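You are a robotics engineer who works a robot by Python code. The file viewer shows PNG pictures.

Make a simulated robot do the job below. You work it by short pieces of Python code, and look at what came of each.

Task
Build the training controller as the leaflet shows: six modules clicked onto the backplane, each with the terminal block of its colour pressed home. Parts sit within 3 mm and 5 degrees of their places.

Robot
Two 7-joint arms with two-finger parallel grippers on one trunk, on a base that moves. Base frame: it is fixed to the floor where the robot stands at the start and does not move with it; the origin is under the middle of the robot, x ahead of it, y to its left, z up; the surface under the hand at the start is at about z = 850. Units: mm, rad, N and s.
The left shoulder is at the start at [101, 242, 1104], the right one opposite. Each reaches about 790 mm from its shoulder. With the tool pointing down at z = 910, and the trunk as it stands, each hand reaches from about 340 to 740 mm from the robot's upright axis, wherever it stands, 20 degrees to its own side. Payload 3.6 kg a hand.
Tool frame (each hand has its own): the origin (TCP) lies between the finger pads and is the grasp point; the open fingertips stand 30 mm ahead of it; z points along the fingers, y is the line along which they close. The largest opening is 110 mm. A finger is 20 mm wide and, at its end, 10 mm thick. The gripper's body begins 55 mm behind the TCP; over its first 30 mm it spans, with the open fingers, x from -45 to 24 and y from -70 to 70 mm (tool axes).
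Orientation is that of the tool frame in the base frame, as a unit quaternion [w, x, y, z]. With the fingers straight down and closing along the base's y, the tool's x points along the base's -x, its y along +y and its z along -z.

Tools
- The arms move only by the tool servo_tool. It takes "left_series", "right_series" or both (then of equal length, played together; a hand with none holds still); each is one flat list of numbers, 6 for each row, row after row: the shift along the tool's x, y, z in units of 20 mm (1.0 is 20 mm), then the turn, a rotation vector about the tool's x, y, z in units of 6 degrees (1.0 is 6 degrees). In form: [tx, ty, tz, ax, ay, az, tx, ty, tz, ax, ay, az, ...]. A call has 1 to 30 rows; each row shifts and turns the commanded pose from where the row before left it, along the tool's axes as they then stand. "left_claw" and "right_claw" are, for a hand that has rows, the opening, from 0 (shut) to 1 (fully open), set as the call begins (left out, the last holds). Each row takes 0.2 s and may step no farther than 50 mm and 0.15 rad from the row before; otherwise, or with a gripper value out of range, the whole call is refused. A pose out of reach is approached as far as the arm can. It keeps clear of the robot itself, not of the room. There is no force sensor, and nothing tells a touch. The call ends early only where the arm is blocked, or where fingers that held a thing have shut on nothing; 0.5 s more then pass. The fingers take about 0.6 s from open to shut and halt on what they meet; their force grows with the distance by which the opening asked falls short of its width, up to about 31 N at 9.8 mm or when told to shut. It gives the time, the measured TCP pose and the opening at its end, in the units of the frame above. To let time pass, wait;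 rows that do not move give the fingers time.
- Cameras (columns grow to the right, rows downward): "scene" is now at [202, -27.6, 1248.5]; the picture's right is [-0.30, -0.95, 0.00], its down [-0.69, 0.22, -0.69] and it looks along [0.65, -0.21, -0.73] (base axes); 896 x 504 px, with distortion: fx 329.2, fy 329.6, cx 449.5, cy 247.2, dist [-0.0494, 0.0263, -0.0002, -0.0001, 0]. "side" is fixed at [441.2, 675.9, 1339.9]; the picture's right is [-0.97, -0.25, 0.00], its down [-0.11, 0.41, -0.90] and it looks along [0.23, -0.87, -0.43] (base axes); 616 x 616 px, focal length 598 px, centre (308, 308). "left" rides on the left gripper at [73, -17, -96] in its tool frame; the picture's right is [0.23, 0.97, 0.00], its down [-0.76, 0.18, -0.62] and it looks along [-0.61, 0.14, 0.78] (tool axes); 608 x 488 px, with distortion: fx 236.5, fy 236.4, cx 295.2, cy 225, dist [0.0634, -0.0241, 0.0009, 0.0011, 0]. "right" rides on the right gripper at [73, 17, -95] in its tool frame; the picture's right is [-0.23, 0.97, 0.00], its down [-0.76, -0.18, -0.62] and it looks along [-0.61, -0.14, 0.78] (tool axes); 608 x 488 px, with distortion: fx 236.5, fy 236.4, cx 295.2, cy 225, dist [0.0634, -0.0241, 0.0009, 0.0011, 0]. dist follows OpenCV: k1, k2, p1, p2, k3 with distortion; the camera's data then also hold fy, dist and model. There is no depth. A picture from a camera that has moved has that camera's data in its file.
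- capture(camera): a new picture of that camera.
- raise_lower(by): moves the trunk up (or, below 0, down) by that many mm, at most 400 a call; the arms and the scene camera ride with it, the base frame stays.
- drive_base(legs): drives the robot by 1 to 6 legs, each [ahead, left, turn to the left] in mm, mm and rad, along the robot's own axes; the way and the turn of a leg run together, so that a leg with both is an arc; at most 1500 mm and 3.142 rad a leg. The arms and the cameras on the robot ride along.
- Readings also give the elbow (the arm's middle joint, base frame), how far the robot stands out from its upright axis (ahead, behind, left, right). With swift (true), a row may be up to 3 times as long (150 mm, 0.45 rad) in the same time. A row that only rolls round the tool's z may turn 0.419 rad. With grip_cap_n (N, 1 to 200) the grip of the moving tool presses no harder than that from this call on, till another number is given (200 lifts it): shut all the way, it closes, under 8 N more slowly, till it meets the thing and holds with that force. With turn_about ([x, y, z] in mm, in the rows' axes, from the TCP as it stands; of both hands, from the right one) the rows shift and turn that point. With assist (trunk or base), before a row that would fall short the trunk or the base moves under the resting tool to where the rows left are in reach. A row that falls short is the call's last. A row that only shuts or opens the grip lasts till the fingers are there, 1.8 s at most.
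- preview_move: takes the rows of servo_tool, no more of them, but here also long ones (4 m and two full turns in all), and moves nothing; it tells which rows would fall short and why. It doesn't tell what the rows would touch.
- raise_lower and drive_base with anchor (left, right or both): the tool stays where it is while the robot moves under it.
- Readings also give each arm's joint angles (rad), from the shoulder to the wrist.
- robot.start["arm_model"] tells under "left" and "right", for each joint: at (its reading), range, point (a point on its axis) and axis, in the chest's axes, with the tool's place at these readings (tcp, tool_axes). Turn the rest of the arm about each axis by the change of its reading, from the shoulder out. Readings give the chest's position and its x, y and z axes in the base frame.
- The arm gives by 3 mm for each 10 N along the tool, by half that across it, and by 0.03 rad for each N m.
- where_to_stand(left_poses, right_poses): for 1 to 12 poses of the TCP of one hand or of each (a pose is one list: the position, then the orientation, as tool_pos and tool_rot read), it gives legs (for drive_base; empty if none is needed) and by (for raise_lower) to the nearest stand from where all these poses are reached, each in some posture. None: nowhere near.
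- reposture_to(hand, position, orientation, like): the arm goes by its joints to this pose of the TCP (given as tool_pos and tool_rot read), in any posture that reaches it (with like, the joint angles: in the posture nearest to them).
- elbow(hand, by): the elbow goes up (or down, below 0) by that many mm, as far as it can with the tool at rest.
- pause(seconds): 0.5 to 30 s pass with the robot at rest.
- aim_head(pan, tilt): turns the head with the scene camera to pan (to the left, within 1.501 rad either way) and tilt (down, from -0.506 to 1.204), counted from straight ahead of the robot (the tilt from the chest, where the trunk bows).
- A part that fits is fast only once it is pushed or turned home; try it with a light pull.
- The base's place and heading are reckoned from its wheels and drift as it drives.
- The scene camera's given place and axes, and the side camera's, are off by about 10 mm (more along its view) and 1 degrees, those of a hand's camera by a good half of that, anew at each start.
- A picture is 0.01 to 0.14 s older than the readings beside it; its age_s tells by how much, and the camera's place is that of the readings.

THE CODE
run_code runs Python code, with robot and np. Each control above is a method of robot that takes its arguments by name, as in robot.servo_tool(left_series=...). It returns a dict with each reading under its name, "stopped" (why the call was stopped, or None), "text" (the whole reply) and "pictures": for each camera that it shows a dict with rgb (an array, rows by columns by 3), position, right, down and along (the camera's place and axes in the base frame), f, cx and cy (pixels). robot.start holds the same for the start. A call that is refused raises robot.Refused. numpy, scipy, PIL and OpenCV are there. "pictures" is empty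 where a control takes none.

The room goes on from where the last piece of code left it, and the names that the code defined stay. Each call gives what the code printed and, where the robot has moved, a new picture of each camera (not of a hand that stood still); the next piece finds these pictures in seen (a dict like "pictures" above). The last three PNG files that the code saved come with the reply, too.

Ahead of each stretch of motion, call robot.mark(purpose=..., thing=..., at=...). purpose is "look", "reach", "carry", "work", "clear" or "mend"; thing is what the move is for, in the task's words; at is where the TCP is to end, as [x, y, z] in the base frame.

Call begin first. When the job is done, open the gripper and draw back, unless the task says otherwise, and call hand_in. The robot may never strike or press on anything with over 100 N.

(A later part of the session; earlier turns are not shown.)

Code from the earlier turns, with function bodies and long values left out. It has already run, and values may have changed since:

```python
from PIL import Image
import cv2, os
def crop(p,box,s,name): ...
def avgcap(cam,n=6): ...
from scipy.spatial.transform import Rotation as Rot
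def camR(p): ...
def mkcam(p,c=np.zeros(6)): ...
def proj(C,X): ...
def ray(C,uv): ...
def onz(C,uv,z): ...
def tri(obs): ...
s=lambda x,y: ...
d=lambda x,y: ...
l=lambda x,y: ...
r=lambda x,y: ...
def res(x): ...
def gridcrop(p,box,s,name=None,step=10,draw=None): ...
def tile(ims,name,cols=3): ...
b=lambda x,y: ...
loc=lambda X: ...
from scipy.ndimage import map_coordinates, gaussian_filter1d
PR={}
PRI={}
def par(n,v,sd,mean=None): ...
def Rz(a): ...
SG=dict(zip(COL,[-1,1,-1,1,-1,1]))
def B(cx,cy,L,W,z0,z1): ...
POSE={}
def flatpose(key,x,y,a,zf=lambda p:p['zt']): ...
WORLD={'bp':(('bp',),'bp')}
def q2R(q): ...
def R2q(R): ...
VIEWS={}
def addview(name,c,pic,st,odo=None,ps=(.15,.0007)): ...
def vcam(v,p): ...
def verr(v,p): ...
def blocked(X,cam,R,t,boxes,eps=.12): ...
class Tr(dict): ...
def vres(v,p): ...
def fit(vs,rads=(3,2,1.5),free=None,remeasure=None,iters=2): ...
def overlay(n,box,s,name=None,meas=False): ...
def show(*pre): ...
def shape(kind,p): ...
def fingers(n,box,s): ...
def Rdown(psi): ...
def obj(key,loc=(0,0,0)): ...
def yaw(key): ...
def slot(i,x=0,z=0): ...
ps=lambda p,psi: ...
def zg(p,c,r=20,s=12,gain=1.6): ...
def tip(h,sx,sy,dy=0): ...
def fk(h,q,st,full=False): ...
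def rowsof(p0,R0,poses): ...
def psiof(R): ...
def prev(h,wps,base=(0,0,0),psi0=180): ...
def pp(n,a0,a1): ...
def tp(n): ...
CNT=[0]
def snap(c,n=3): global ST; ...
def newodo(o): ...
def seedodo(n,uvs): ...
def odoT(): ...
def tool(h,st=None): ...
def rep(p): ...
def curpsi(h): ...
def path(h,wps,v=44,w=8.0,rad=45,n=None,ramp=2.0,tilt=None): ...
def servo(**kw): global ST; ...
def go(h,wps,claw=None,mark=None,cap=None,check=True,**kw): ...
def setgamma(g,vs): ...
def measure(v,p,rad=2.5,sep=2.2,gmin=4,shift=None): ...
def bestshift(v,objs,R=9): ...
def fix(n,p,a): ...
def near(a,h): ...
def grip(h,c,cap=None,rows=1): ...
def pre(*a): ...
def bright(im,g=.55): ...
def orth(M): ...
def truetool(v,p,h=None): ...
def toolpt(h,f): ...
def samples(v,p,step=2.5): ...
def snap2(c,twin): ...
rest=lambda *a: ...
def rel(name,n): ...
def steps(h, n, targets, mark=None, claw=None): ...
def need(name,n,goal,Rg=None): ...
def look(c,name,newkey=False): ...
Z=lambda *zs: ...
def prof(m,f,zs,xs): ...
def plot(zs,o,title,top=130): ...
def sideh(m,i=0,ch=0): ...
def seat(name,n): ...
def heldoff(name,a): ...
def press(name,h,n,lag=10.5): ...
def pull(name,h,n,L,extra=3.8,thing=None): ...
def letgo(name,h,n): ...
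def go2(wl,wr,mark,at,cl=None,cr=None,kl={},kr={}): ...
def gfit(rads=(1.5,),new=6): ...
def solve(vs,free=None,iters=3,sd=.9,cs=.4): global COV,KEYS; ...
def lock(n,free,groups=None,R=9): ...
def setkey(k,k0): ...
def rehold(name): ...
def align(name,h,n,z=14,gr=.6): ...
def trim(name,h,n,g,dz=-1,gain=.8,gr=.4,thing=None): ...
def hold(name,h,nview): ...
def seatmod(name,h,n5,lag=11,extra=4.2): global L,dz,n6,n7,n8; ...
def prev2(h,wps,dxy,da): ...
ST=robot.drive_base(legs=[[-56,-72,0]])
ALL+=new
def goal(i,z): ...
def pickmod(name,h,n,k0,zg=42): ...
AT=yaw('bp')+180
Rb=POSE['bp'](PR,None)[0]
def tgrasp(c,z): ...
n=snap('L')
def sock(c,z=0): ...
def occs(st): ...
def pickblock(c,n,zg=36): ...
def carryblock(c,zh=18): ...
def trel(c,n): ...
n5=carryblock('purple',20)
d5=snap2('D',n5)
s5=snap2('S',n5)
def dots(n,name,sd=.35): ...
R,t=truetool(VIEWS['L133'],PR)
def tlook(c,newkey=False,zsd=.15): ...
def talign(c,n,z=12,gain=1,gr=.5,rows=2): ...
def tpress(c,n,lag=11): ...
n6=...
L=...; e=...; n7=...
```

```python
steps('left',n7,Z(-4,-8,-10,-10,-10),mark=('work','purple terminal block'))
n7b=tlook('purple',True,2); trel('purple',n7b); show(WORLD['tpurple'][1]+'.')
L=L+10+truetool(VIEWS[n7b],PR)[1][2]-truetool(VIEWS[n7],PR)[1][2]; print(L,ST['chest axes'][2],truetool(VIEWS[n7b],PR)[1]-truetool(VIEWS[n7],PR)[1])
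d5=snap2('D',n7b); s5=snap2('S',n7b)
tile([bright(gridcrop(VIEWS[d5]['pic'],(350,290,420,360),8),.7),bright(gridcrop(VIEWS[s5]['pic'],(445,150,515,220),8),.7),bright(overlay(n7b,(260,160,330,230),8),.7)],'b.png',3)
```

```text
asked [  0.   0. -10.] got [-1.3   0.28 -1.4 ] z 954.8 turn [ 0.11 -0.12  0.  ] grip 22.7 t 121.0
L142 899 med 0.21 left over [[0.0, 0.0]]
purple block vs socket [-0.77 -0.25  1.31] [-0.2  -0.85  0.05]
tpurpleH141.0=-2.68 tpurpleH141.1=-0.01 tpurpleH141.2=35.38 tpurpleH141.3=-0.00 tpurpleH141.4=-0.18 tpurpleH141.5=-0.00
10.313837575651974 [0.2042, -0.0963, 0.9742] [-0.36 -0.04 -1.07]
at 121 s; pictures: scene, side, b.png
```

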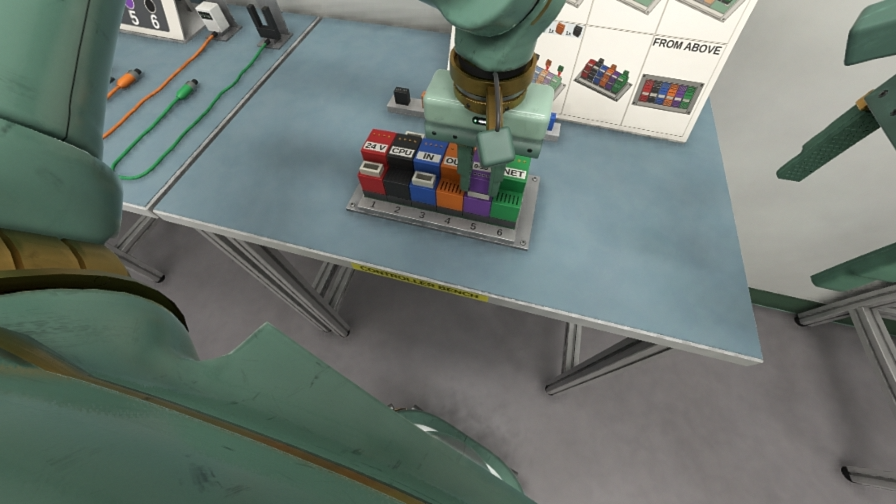

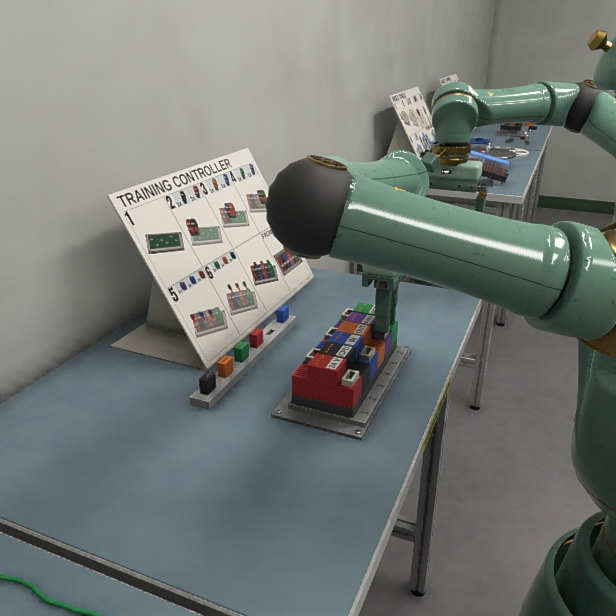

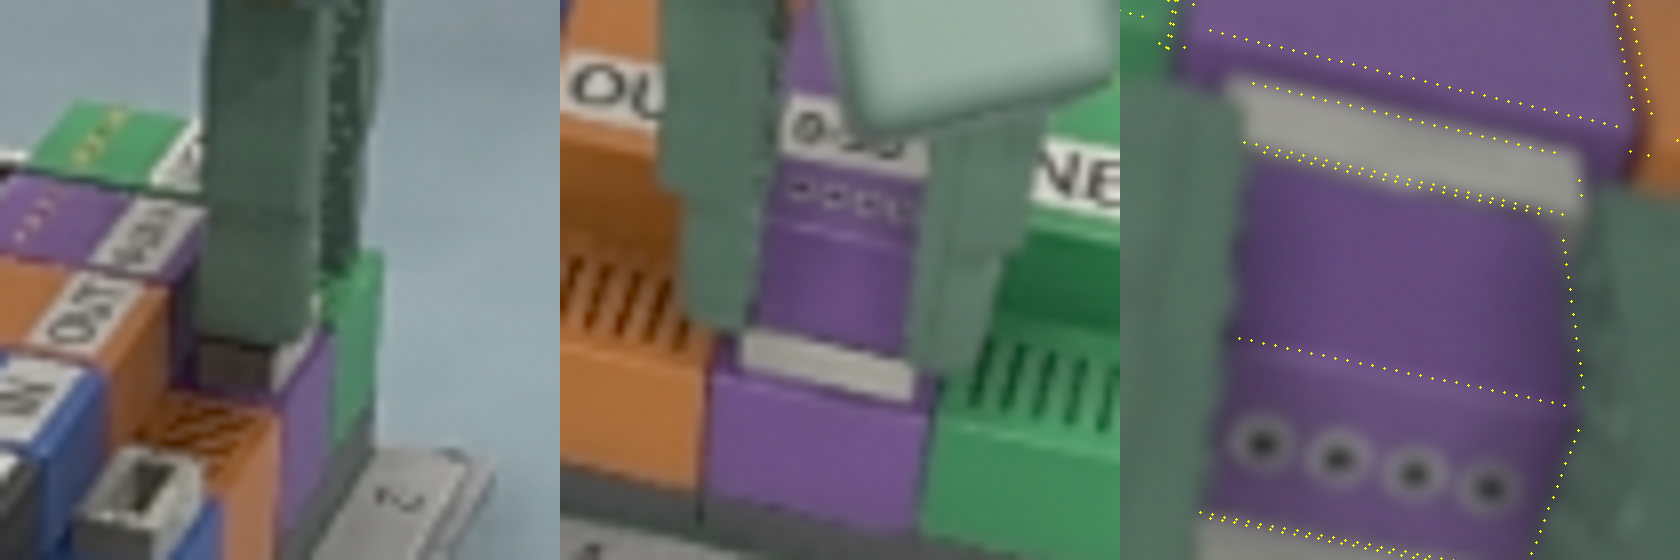

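```python
def dotuv(n): return np.mean([q[1] for q in VIEWS[n]['pts']],0)
def tpull(c,n,L,extra=3.3):
    u_=L+extra; steps('left',n,Z(u_*.42,u_*.8,u_,u_),mark=('work',c+' terminal block'))
    m=tlook(c); dz=truetool(VIEWS[m],PR)[1]-truetool(VIEWS[n],PR)[1]
    print('hand moved',dz,'dots moved',dotuv(m)-dotuv(n),'gauge',ST['chest axes'][2]); return m,dz[2]
print([dotuv(m) for m in('L133',n5,n6,n7,n7b)])
n8,dz=tpull('purple',n7b,L)
```

```text
[array([292.14, 218.22]), array([292.14, 218.23]), array([292.13, 218.21]), array([292.12, 218.23]), array([292.14, 218.41])]
asked [ 0.    0.   13.61] got [0.19 0.3  3.5 ] z 958.3 turn [ 0.01  0.11 -0.11] grip 22.7 t 122.2
L145 908 med 0.23 left over [[0.0, 0.0]]
hand moved [-0.12  0.39  3.95] dots moved [-0.01 -0.  ] gauge [0.2059, -0.0971, 0.9737]
at 122 s; pictures: scene, left, side
```

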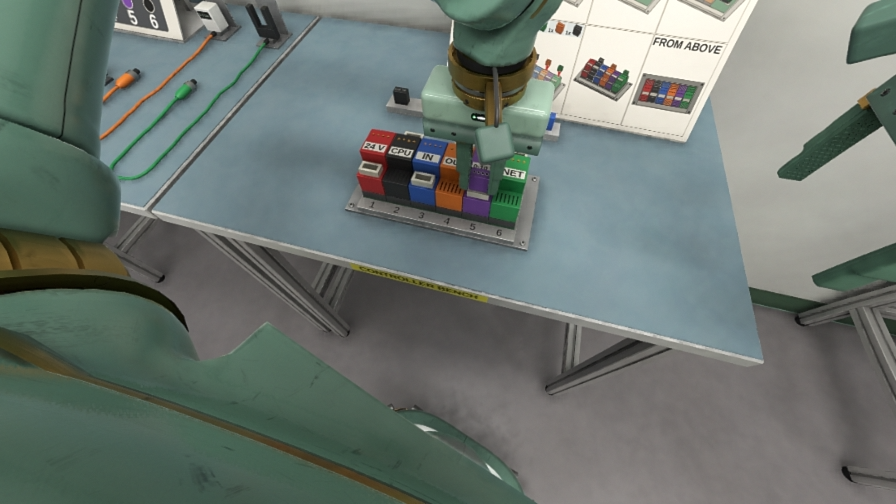

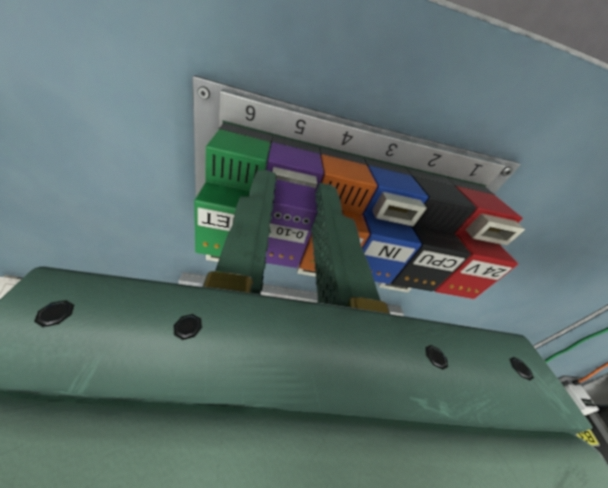

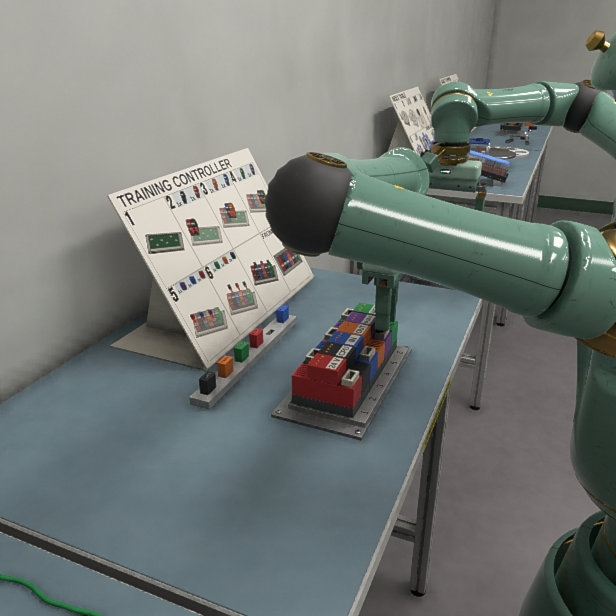

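```python
def theight(c,n): return truetool(VIEWS[n],PR)[1][2]-sock(c)[2]
def tpress(c,n,lag=10.5,back=1.5):
    name='t'+c; d_,r_=need(name,n,sock(c,0),POSE[WORLD[name][1]](PR,VIEWS[n])[0]); lat=d_*[.6,.6,0]; dz=d_[2]
    zs=[dz*.25,dz*.6,dz*.95,dz-lag*.4,dz-lag*.8,dz-lag,dz-lag,dz-lag,dz-lag*.55,dz-back]
    steps('left',n,[(lat+[0,0,z],r_*0) for z in zs],mark=('work',c+' terminal block'))
    m=tlook(c,True); e,a=trel(c,m)
    L=(truetool(VIEWS[m],PR)[1][2]-truetool(VIEWS[n],PR)[1][2])-zs[-1]; print('lag',L,'height',theight(c,m),'dots',dotuv(m)-dotuv(n),'gauge',ST['chest axes'][2]); return m,e,L
def softpull(c,n,L,cap=5,extra=3.5):
    u_=L+extra; p,_=tool('left'); robot.mark(purpose='work',thing=c+' terminal block',at=rep(p+[0,0,extra]))
    servo(left_series=sum([[0,0,-u_*f/20,0,0,0] for f in(.15,.25,.3,.3)],[]),left_claw=0,grip_cap_n=cap)
    m=snap('L'); lock(m,pre(m+':'),[rest('t'+c)],R=8); dots(m,'t'+c); dz=truetool(VIEWS[m],PR)[1]-truetool(VIEWS[n],PR)[1]
    v0=VIEWS[n]; X=np.array([q[0](PR,v0) for q in v0['pts']]); stay=(proj(vcam(VIEWS[m],PR),X)-proj(vcam(v0,PR),X)).mean(0)
    print('hand moved',dz,'dots moved',dotuv(m)-dotuv(n),'if it stayed',stay,'grip',ST['left_grip_width'],'gauge',ST['chest axes'][2],'t',ST['t']); return m,dz[2],np.linalg.norm(dotuv(m)-dotuv(n)-stay)
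k=rehold('tpurple'); setkey(k,'tpurpleH132'); PRI[k+'.2']=(36.3,.1)
steps('left',n8,Z(3,7,9),mark=('work','purple terminal block'))
n6=tlook('purple'); e,a=trel('purple',n6)
if np.abs(e[:2]).max()>=1.0: n6,e=talign('purple',n6,min(e[2],11),.8,.3,1)
if np.abs(e[:2]).max()<1.0:
    n7,e,L=tpress('purple',n6)
    if e[2]<1: n8,dz,mv=softpull('purple',n7,L)
```

```text
asked [0. 0. 9.] got [ 0.6  -0.09  8.2 ] z 966.5 turn [0. 0. 0.] grip 22.7 t 123.1
L147 848 med 0.2 left over [[0.0, 0.0]]
purple block vs socket [-0.19 -0.32 12.33] [-0.29 -0.26  0.  ]
asked [  0.14   0.17 -13.83] got [  0.21  -0.5  -12.  ] z 954.5 turn [ 0.23 -0.02  0.  ] grip 22.7 t 125.2
L149 891 med 0.23 left over [[0.0, 0.0]]
purple block vs socket [-0.06  0.04  0.45] [-0.12 -0.02  0.03]
lag 1.944761009062404 height 36.68373124303366 dots [-0.02  0.16] gauge [0.2057, -0.0974, 0.9738]
L150 842 med 0.25 left over [[0.0, 0.0]]
hand moved [ 0.75 -0.37  3.68] dots moved [ 0.02 -0.64] if it stayed [ 0.87 -5.22] grip 23.6 gauge [0.2058, -0.0971, 0.9738] t 126.5
at 126 s; pictures: scene, side
```

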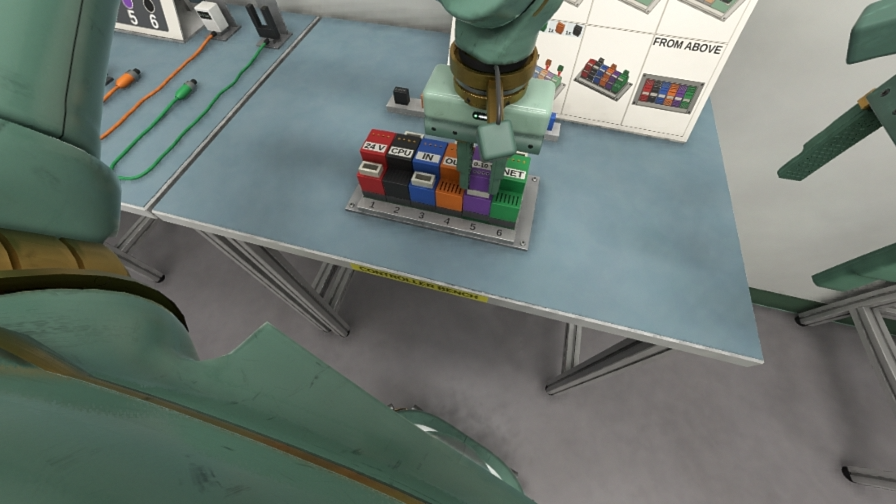

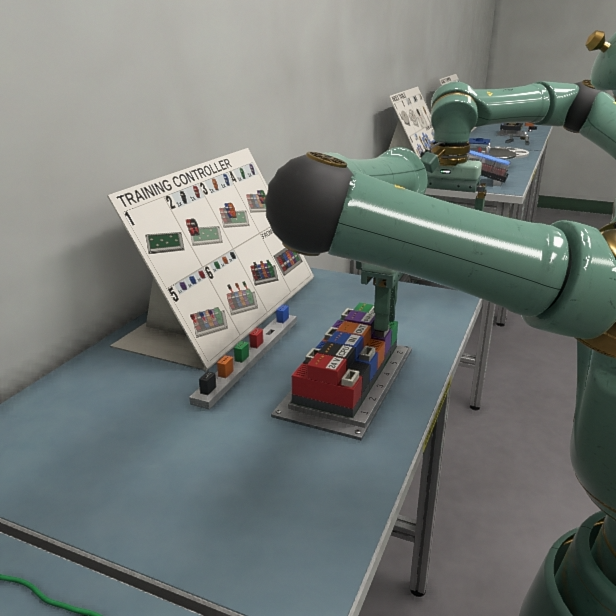

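```python
p,_=tool('left'); robot.mark(purpose='work',thing='purple terminal block',at=rep(p+[0,0,9]))
servo(left_series=[0,0,-.05,0,0,0, 0,0,-.15,0,0,0, 0,0,-.17,0,0,0, 0,0,-.08,0,0,0],left_claw=0,grip_cap_n=200); print(ST['left_grip_width'])
n6=tlook('purple',True); e,a=trel('purple',n6); show(WORLD['tpurple'][1]+'.'); print(dotuv(n6))
if np.abs(e[:2]).max()>=1.0: n6,e=talign('purple',n6,min(e[2],11),.8,.3,1)
def gauge(n):
    m=snap2('S',n); g=VIEWS[m]['img'].mean(2).astype(np.float32); return g
def gshift(g0,g1):
    mask=np.zeros(g0.shape,np.uint8); mask[255:420,520:890]=1; W=np.eye(2,3,dtype=np.float32)
    cv2.findTransformECC(g0[255:420,520:790],g1[255:420,520:790],W,cv2.MOTION_TRANSLATION,(3,60,1e-6),None,3); return W[:,2].copy()
G0=gauge(n6)
if np.abs(e[:2]).max()<1.0:
    n7,e,L=tpress('purple',n6,12.5); print(gshift(G0,gauge(n7)))
    grip('left',0,cap=2,rows=3); n7c=tlook('purple',True); trel('purple',n7c); print(dotuv(n7c)-dotuv(n7),truetool(VIEWS[n7c],PR)[1]-truetool(VIEWS[n7],PR)[1],gshift(G0,gauge(n7c)),ST['t'])
```

```text
22.8
L152 755 med 0.21 left over [[0.0, 0.0]]
purple block vs socket [-0.21 -0.43 12.46] [ 0.01 -0.14  0.02]
tpurpleH151.0=-2.81 tpurpleH151.1=0.04 tpurpleH151.2=36.17 tpurpleH151.3=0.03 tpurpleH151.4=0.35 tpurpleH151.5=-0.01
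[292.14 217.95]
asked [  0.16   0.24 -13.96] got [  0.69   0.61 -12.8 ] z 953.7 turn [-0.14 -0.34 -0.11] grip 22.8 t 129.9
L155 921 med 0.25 left over [[0.0, 0.0]]
purple block vs socket [ 1.16 -0.03 -1.01] [-0.01 -0.5  -0.01]
lag 0.36720578956794725 height 35.011145840660674 dots [-0.08  2.29] gauge [0.2049, -0.0967, 0.974]
[-0.1  -0.19]
grip 23.6 moved [-0.4   0.07 -0.2 ] [0.06 0.68 0.12]
L158 921 med 0.25 left over [[0.0, 0.0]]
purple block vs socket [ 0.6   0.15 -0.63] [-0.26  0.06 -0.16]
[ 0.15 -0.73] [0.31 0.32 0.41] [-0.14 -0.3 ] 130.6
at 131 s; pictures: scene, left, side
```

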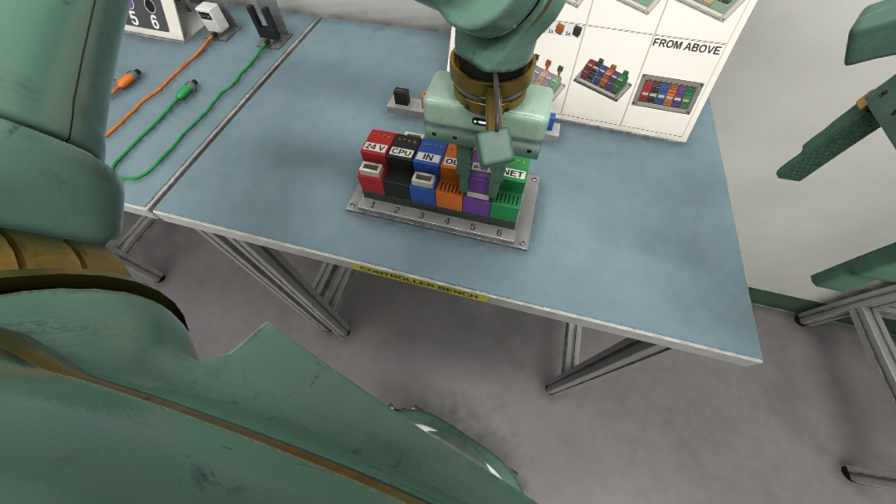

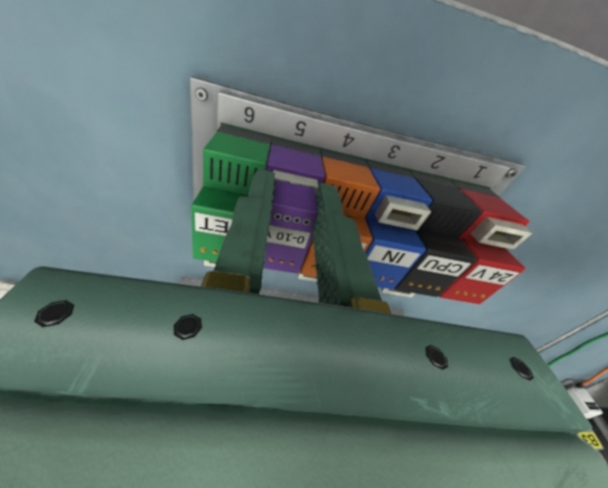

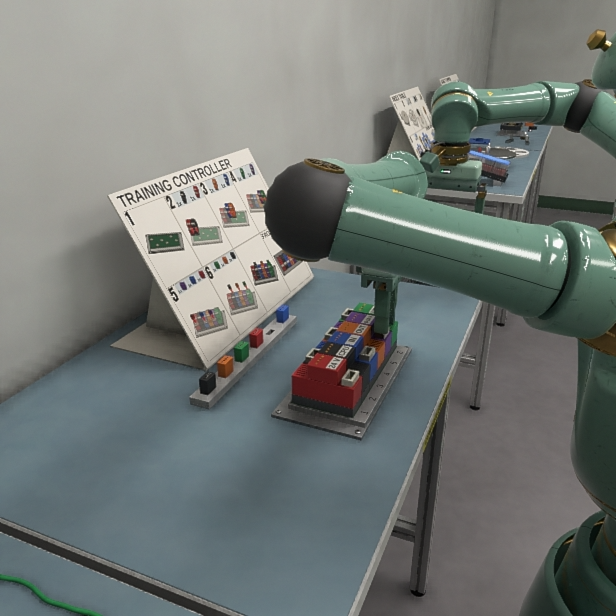

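```python
n8,dz,mv=softpull('purple',n7c,.5,cap=2,extra=3)
print(gshift(G0,gauge(n8)))
```

```text
L160 918 med 0.23 left over [[0.0, 0.0]]
hand moved [ 0.94 -0.36  3.28] dots moved [ 0.32 -2.77] if it stayed [ 0.85 -5.26] grip 24.0 gauge [0.2045, -0.0964, 0.9741] t 131.6
[-0.15 -0.13]
at 132 s; pictures: scene, left, side
```

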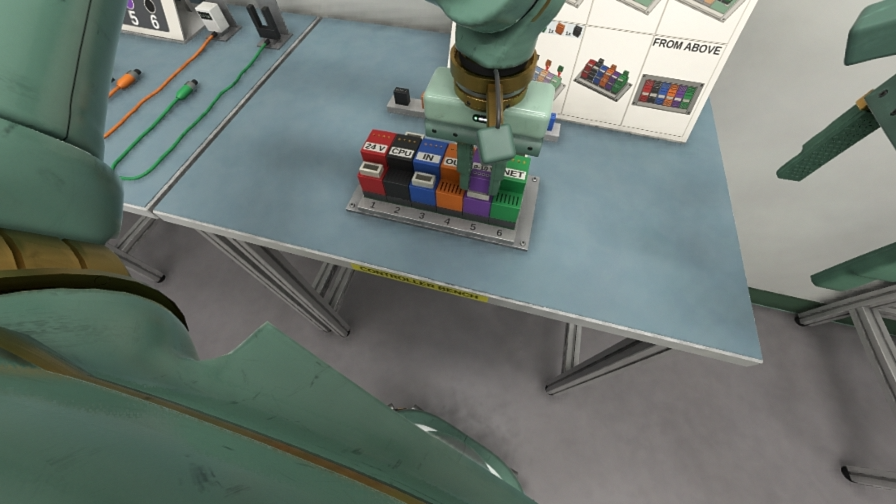

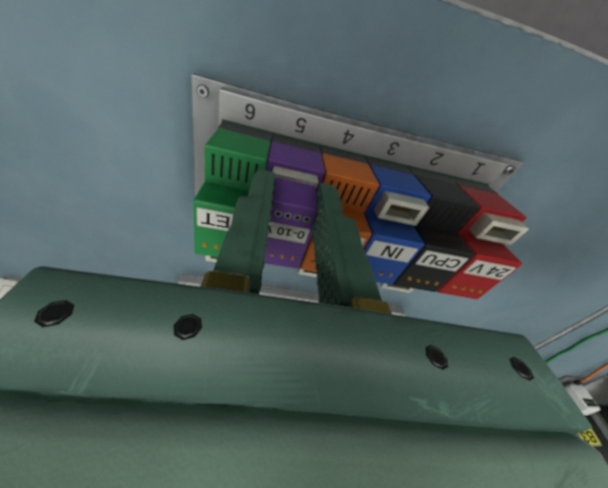

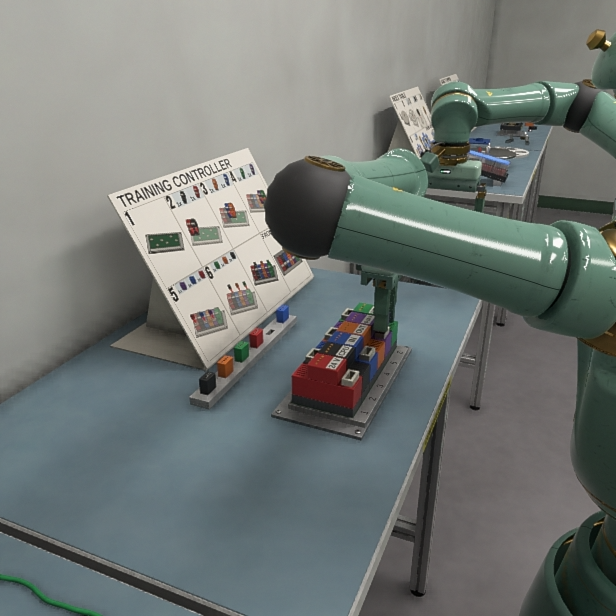

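```python
sl=[m for m in VIEWS if m[0]=='S'][-5:]; print(sl)
tile([bright(gridcrop(VIEWS[m]['pic'],(262,160,330,240),6),.7) for m in(n7b,n7,n7c,n8)]+[bright(gridcrop(VIEWS[m]['pic'],(462,165,496,205),12),.7) for m in(sl[0],sl[2],sl[3],sl[4])],'a.png',4)
for m in('L140',n7b,'L145','L147','L149','L150',n6,n7,n7c,n8):
    v=VIEWS[m]; C=vcam(v,PR); q=onz(C,dotuv(m),sock('purple',PR['th']+PR['dh'])[2]); R,t=truetool(v,PR)
    # front bottom edge of the block, as x on the rim's plane
    xs=np.arange(-11,-3,.05); o=prof(m,lambda y,x:sock('purple')+Rb@[x,y,0],xs,np.arange(-7,7,.5))[:,1]**2.2; xe=np.interp(-(o[5:25].mean()+o[-10:].mean())/2,np.maximum.accumulate(-o[15:]),xs[15:])
    print(m,'dots at',Rb.T@(q-sock('purple')),'edge',round(xe,2),'tool',Rb.T@(t-sock('purple')),np.degrees(Rot.from_matrix(Rdown(AT).T@R).as_rotvec()))
```

```text
['S144', 'S153', 'S156', 'S159', 'S161']
L140 dots at [ 0.9   0.18 24.87] edge -6.97 tool [-3.51 -0.02 37.73] [ 0.33 -0.48  0.02]
L142 dots at [-0.1  -0.02 24.87] edge -7.31 tool [-3.86 -0.11 36.66] [ 0.2  -0.67 -0.05]
L145 dots at [ 2.68  0.98 24.87] edge -7.07 tool [-4.04  0.25 40.61] [ 0.25 -0.62  0.03]
L147 dots at [ 9.    1.81 24.87] edge -4.71 tool [-3.64 -0.25 48.57] [ 0.25 -0.53  0.01]
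L149 dots at [ 0.32  0.12 24.87] edge -7.12 tool [-3.44 -0.   36.68] [ 0.08 -0.27 -0.01]
L150 dots at [ 3.35  0.4  24.87] edge -3.77 tool [-2.64 -0.26 40.37] [ 0.06 -0.04 -0.06]
L152 dots at [ 9.02  1.61 24.87] edge -10.25 tool [-3.33 -0.5  48.61] [-0.03 -0.49 -0.  ]
L155 dots at [ 0.25 -0.18 24.87] edge -7.25 tool [-3.48 -0.28 35.01] [-0.07 -0.86  0.04]
L158 dots at [ 0.21  0.16 24.87] edge -7.26 tool [-3.22  0.08 35.42] [ 0.17 -0.27  0.2 ]
L160 dots at [ 1.88  0.27 24.87] edge -7.12 tool [-2.23 -0.14 38.7 ] [ 0.02 -0.44  0.1 ]
at 132 s; pictures: a.png
```

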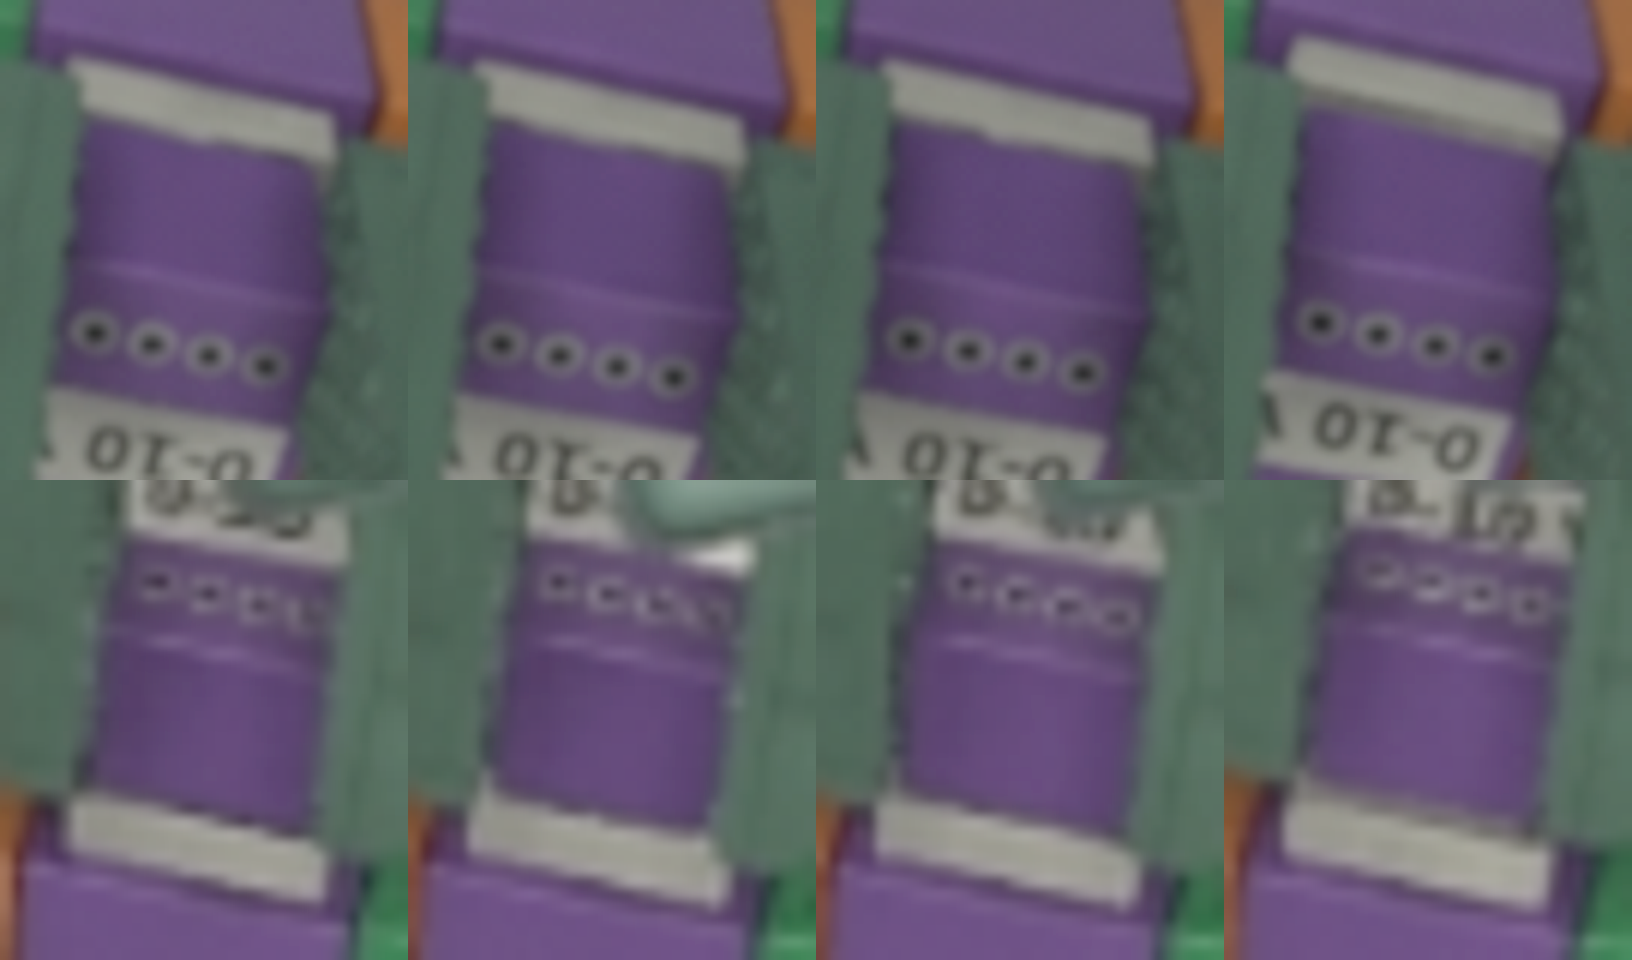

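```python
p,_=tool('left'); robot.mark(purpose='work',thing='purple terminal block',at=rep(p+[0,0,11]))
grip('left',0,cap=200,rows=2)
steps('left',n8,Z(4,12,22,26,24,17,12,11))
n6=tlook('purple',True,2); e,a=trel('purple',n6); show(WORLD['tpurple'][1]+'.'); print(dotuv(n6),theight('purple',n6))
Image.fromarray(bright(overlay(n6,(250,150,340,250),10),.7)).save('a.png')
```

```text
grip 22.8 moved [-0.07  0.21 -0.2 ] [0.01 0.11 0.  ]
asked [ 0.  0. 11.] got [ 0.89  0.52 11.8 ] z 967.8 turn [0. 0. 0.] grip 22.8 t 134.4
L163 775 med 0.2 left over [[0.0, 0.0]]
purple block vs socket [ 0.03  1.25 13.9 ] [-0.22  1.17 -0.08]
tpurpleH162.0=-1.52 tpurpleH162.1=0.09 tpurpleH162.2=36.35 tpurpleH162.3=0.06 tpurpleH162.4=1.47 tpurpleH162.5=-0.03
[292.53 216.71] 50.2378761555824
at 134 s; pictures: scene, left, side, a.png
```

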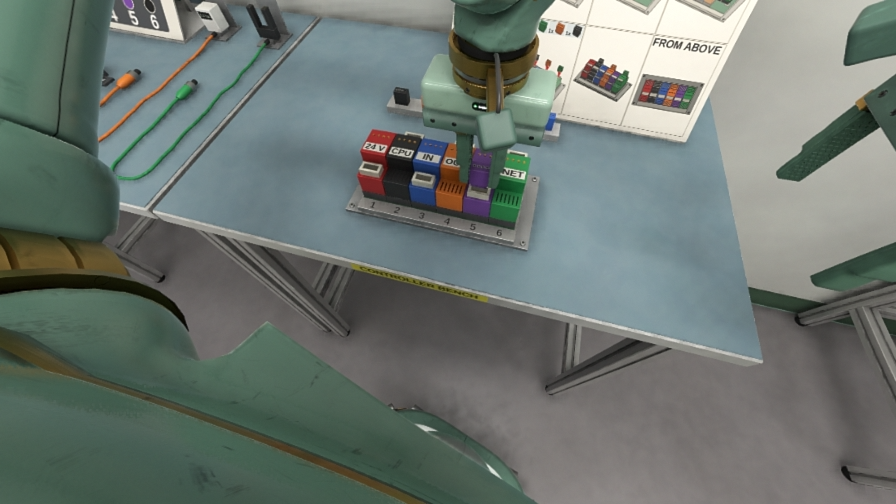

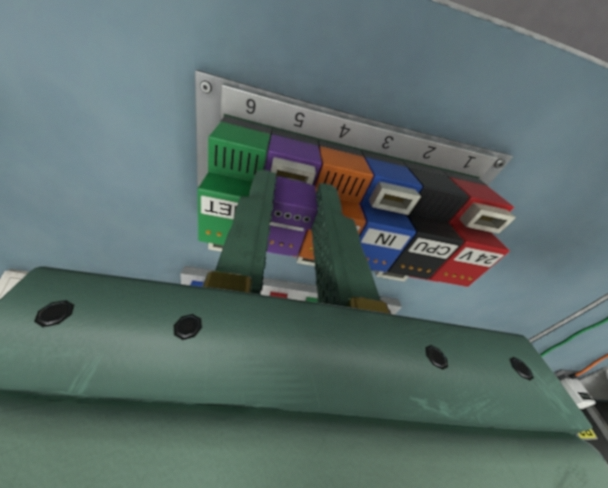

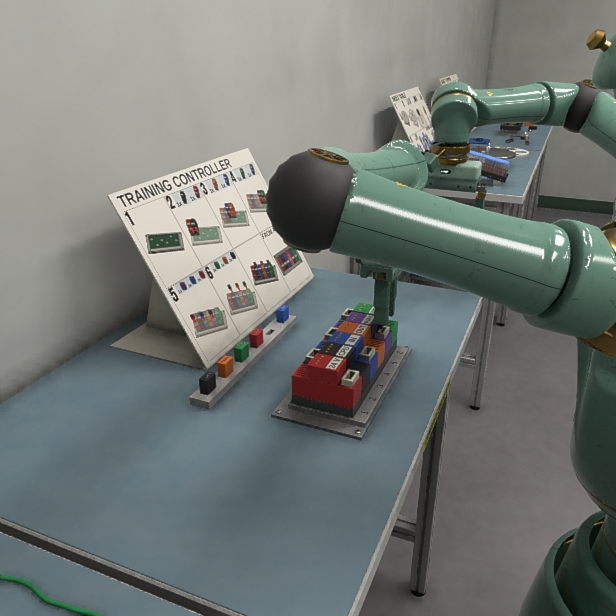

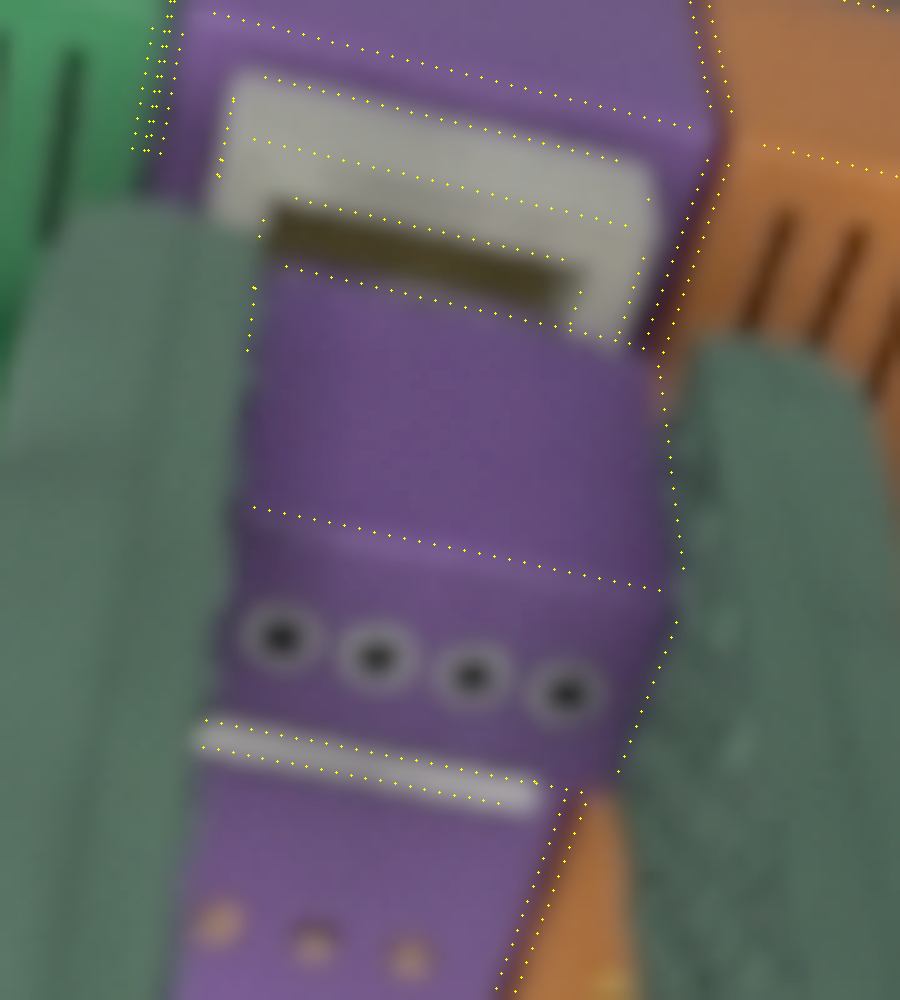

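```python
def dotpos(c,m):
    C=vcam(VIEWS[m],PR); q=onz(C,dotuv(m),sock(c,PR['th']+PR['dh'])[2]); R,t=truetool(VIEWS[m],PR); print('dots at',(Rb.T@(q-sock(c)))[:2],'tool',Rb.T@(t-sock(c)),np.degrees(Rot.from_matrix(Rdown(AT).T@R).as_rotvec()))
n6,e=talign('purple',n6,11.5,.8,.6,1); G0=gauge(n6)
if np.abs(e[:2]).max()<.8:
    n7,e,L=tpress('purple',n6,9.5,back=2.5); dotpos('purple',n7); print(gshift(G0,gauge(n7)))
    if e[2]<1.2:
        u_=L+.9; steps('left',n7,Z(u_*.6,u_,u_),mark=('work','purple terminal block'))
        n8=tlook('purple'); dotpos('purple',n8); print(gshift(G0,gauge(n8)))
```

```text
asked [-0.62 -1.   -2.42] got [-1.89 -0.33 -2.2 ] z 965.6 turn [-0.03 -0.46  0.12] grip 22.8 t 134.8
L164 863 med 0.23 left over [[0.0, 0.0]]
purple block vs socket [ 0.06  0.17 10.97] [ 0.24 -0.21 -0.01]
asked [ -0.05  -0.1  -13.47] got [  0.51  -0.79 -10.4 ] z 955.2 turn [-0.01 -0.23 -0.12] grip 22.8 t 137.2
L167 916 med 0.23 left over [[0.0, 0.0]]
purple block vs socket [-0.12 -0.09  0.45] [ 0.04 -0.41 -0.05]
lag 2.9147852497955 height 36.720155030167575 dots [0.02 0.28] gauge [0.2048, -0.0965, 0.974]
dots at [ 0.1  -0.07] tool [-2.89 -0.23 36.72] [-0.1  -1.14  0.09]
[ 0.04 -0.03]
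asked [0.   0.   3.81] got [0.1 0.  0.1] z 955.3 turn [0. 0. 0.] grip 22.8 t 137.9
L169 910 med 0.24 left over [[0.0, 0.0]]
dots at [ 0.18 -0.08] tool [-2.81 -0.23 36.75] [-0.12 -1.04  0.1 ]
[-0.01  0.2 ]
at 138 s; pictures: scene, left, side
```

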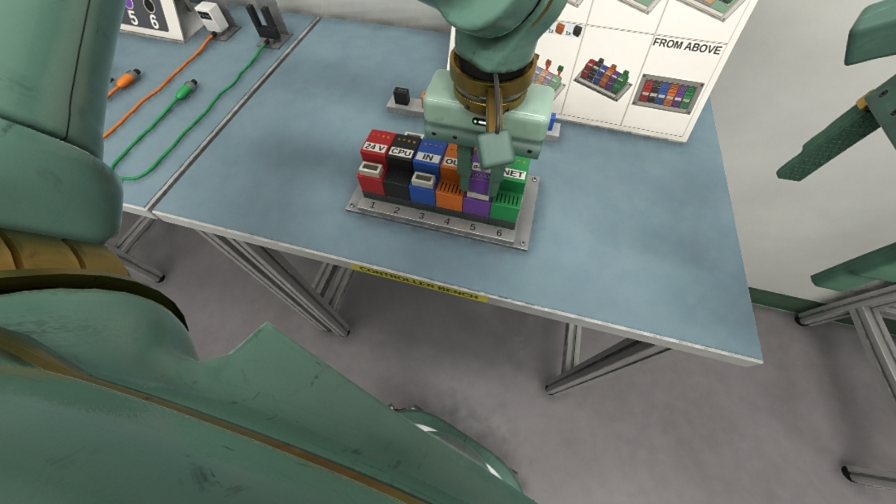

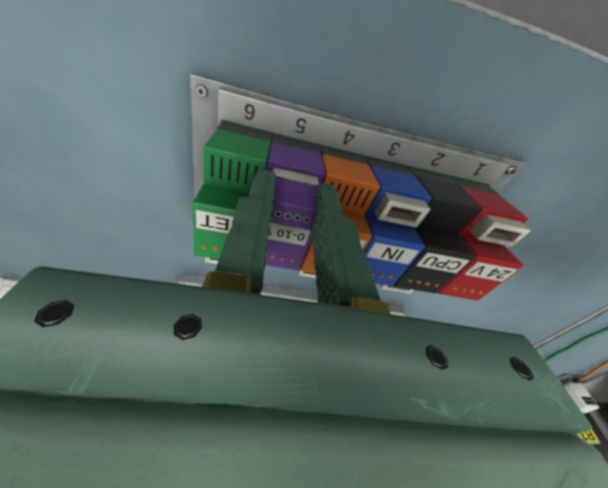

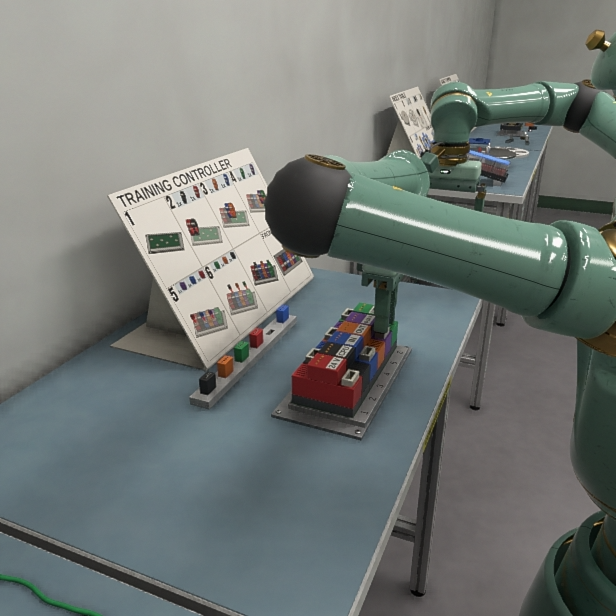

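```python
dotpos('purple',n6)
steps('left',n8,Z(.8,.8),mark=('work','purple terminal block'))
n9=tlook('purple'); dotpos('purple',n9); print(gshift(G0,gauge(n9)))
```

```text
dots at [8.26 1.91] tool [-2.43 -0.09 47.27] [-0.3  -0.95  0.04]
asked [0.  0.  0.8] got [0. 0. 0.] z 955.3 turn [0.01 0.11 0.  ] grip 22.8 t 138.4
L171 913 med 0.24 left over [[0.0, 0.0]]
dots at [ 0.2  -0.08] tool [-2.78 -0.22 36.75] [-0.12 -1.01  0.1 ]
[0.01 0.27]
at 138 s; pictures: scene, side
```

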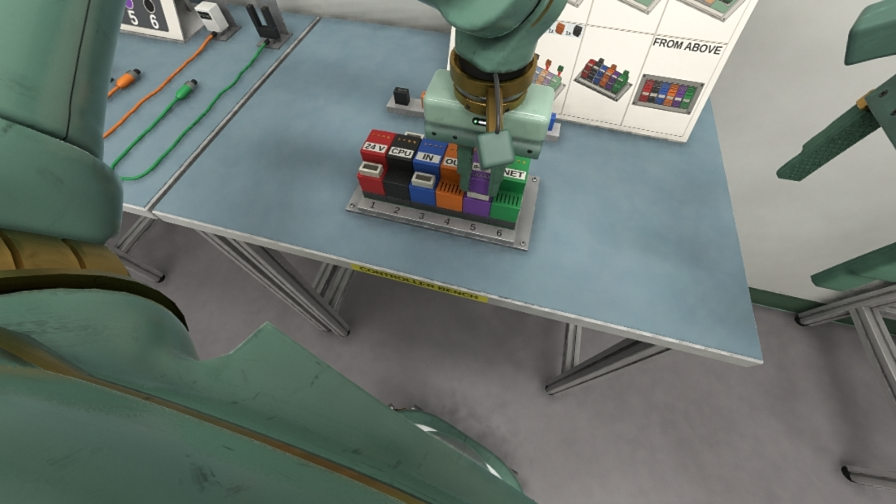

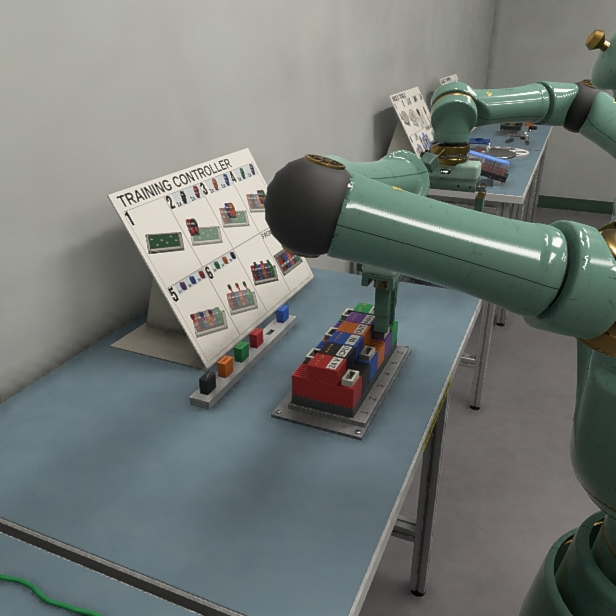

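```python
par('tseat',.2,1)
def tletgo(c,n):
    name='t'+c; g=sock(c); CNT[0]+=1; ks=f'{name}S{CNT[0]}'
    flatpose(ks,g[0],g[1],PR['bp.a'],lambda p:p['zt']+p['bh']+p['seat']+p['mh1']+p['sh']+p['tseat']); PRI[ks+'.a']=(PR['bp.a'],.03)
    p,_=tool('left'); robot.mark(purpose='clear',thing=c+' terminal block',at=rep(p+[0,0,45]))
    grip('left',.36,rows=2); WORLD[name]=(('tb',),ks)
    m=snap('L'); lock(m,pre(m+':'),R=8); dots(m,name); fit([m],(1.5,1.5),pre(m+':',ks+'.')); ALL.append(m); trel(c,m); dotpos(c,m)
    up=Rb.T@(truetool(VIEWS[m],PR)[1]-truetool(VIEWS[n],PR)[1]); print('spring',up,ST['t']); return up,m
up,m=tletgo('purple',n9); print(gshift(G0,gauge(m)))
Image.fromarray(bright(overlay(m,(230,140,360,260),8),.7)).save('a.png')
```

```text
grip 39.9 moved [-1.43 -0.37 -3.18] [0. 0. 0.]
L174 828 med 0.23 left over [[0.0, 0.0]]
{'L174': (829, 0.28)}
purple block vs socket [-0.11 -0.16  0.2 ] [ 0.   0.  -0.4]
dots at [ 0.07 -0.16] tool [-3.43 -0.95 39.7 ] [-0.13 -1.17  0.12]
spring [-0.64 -0.73  2.95] 139.2
[-0.01  0.01]
at 139 s; pictures: scene, left, side, a.png
```

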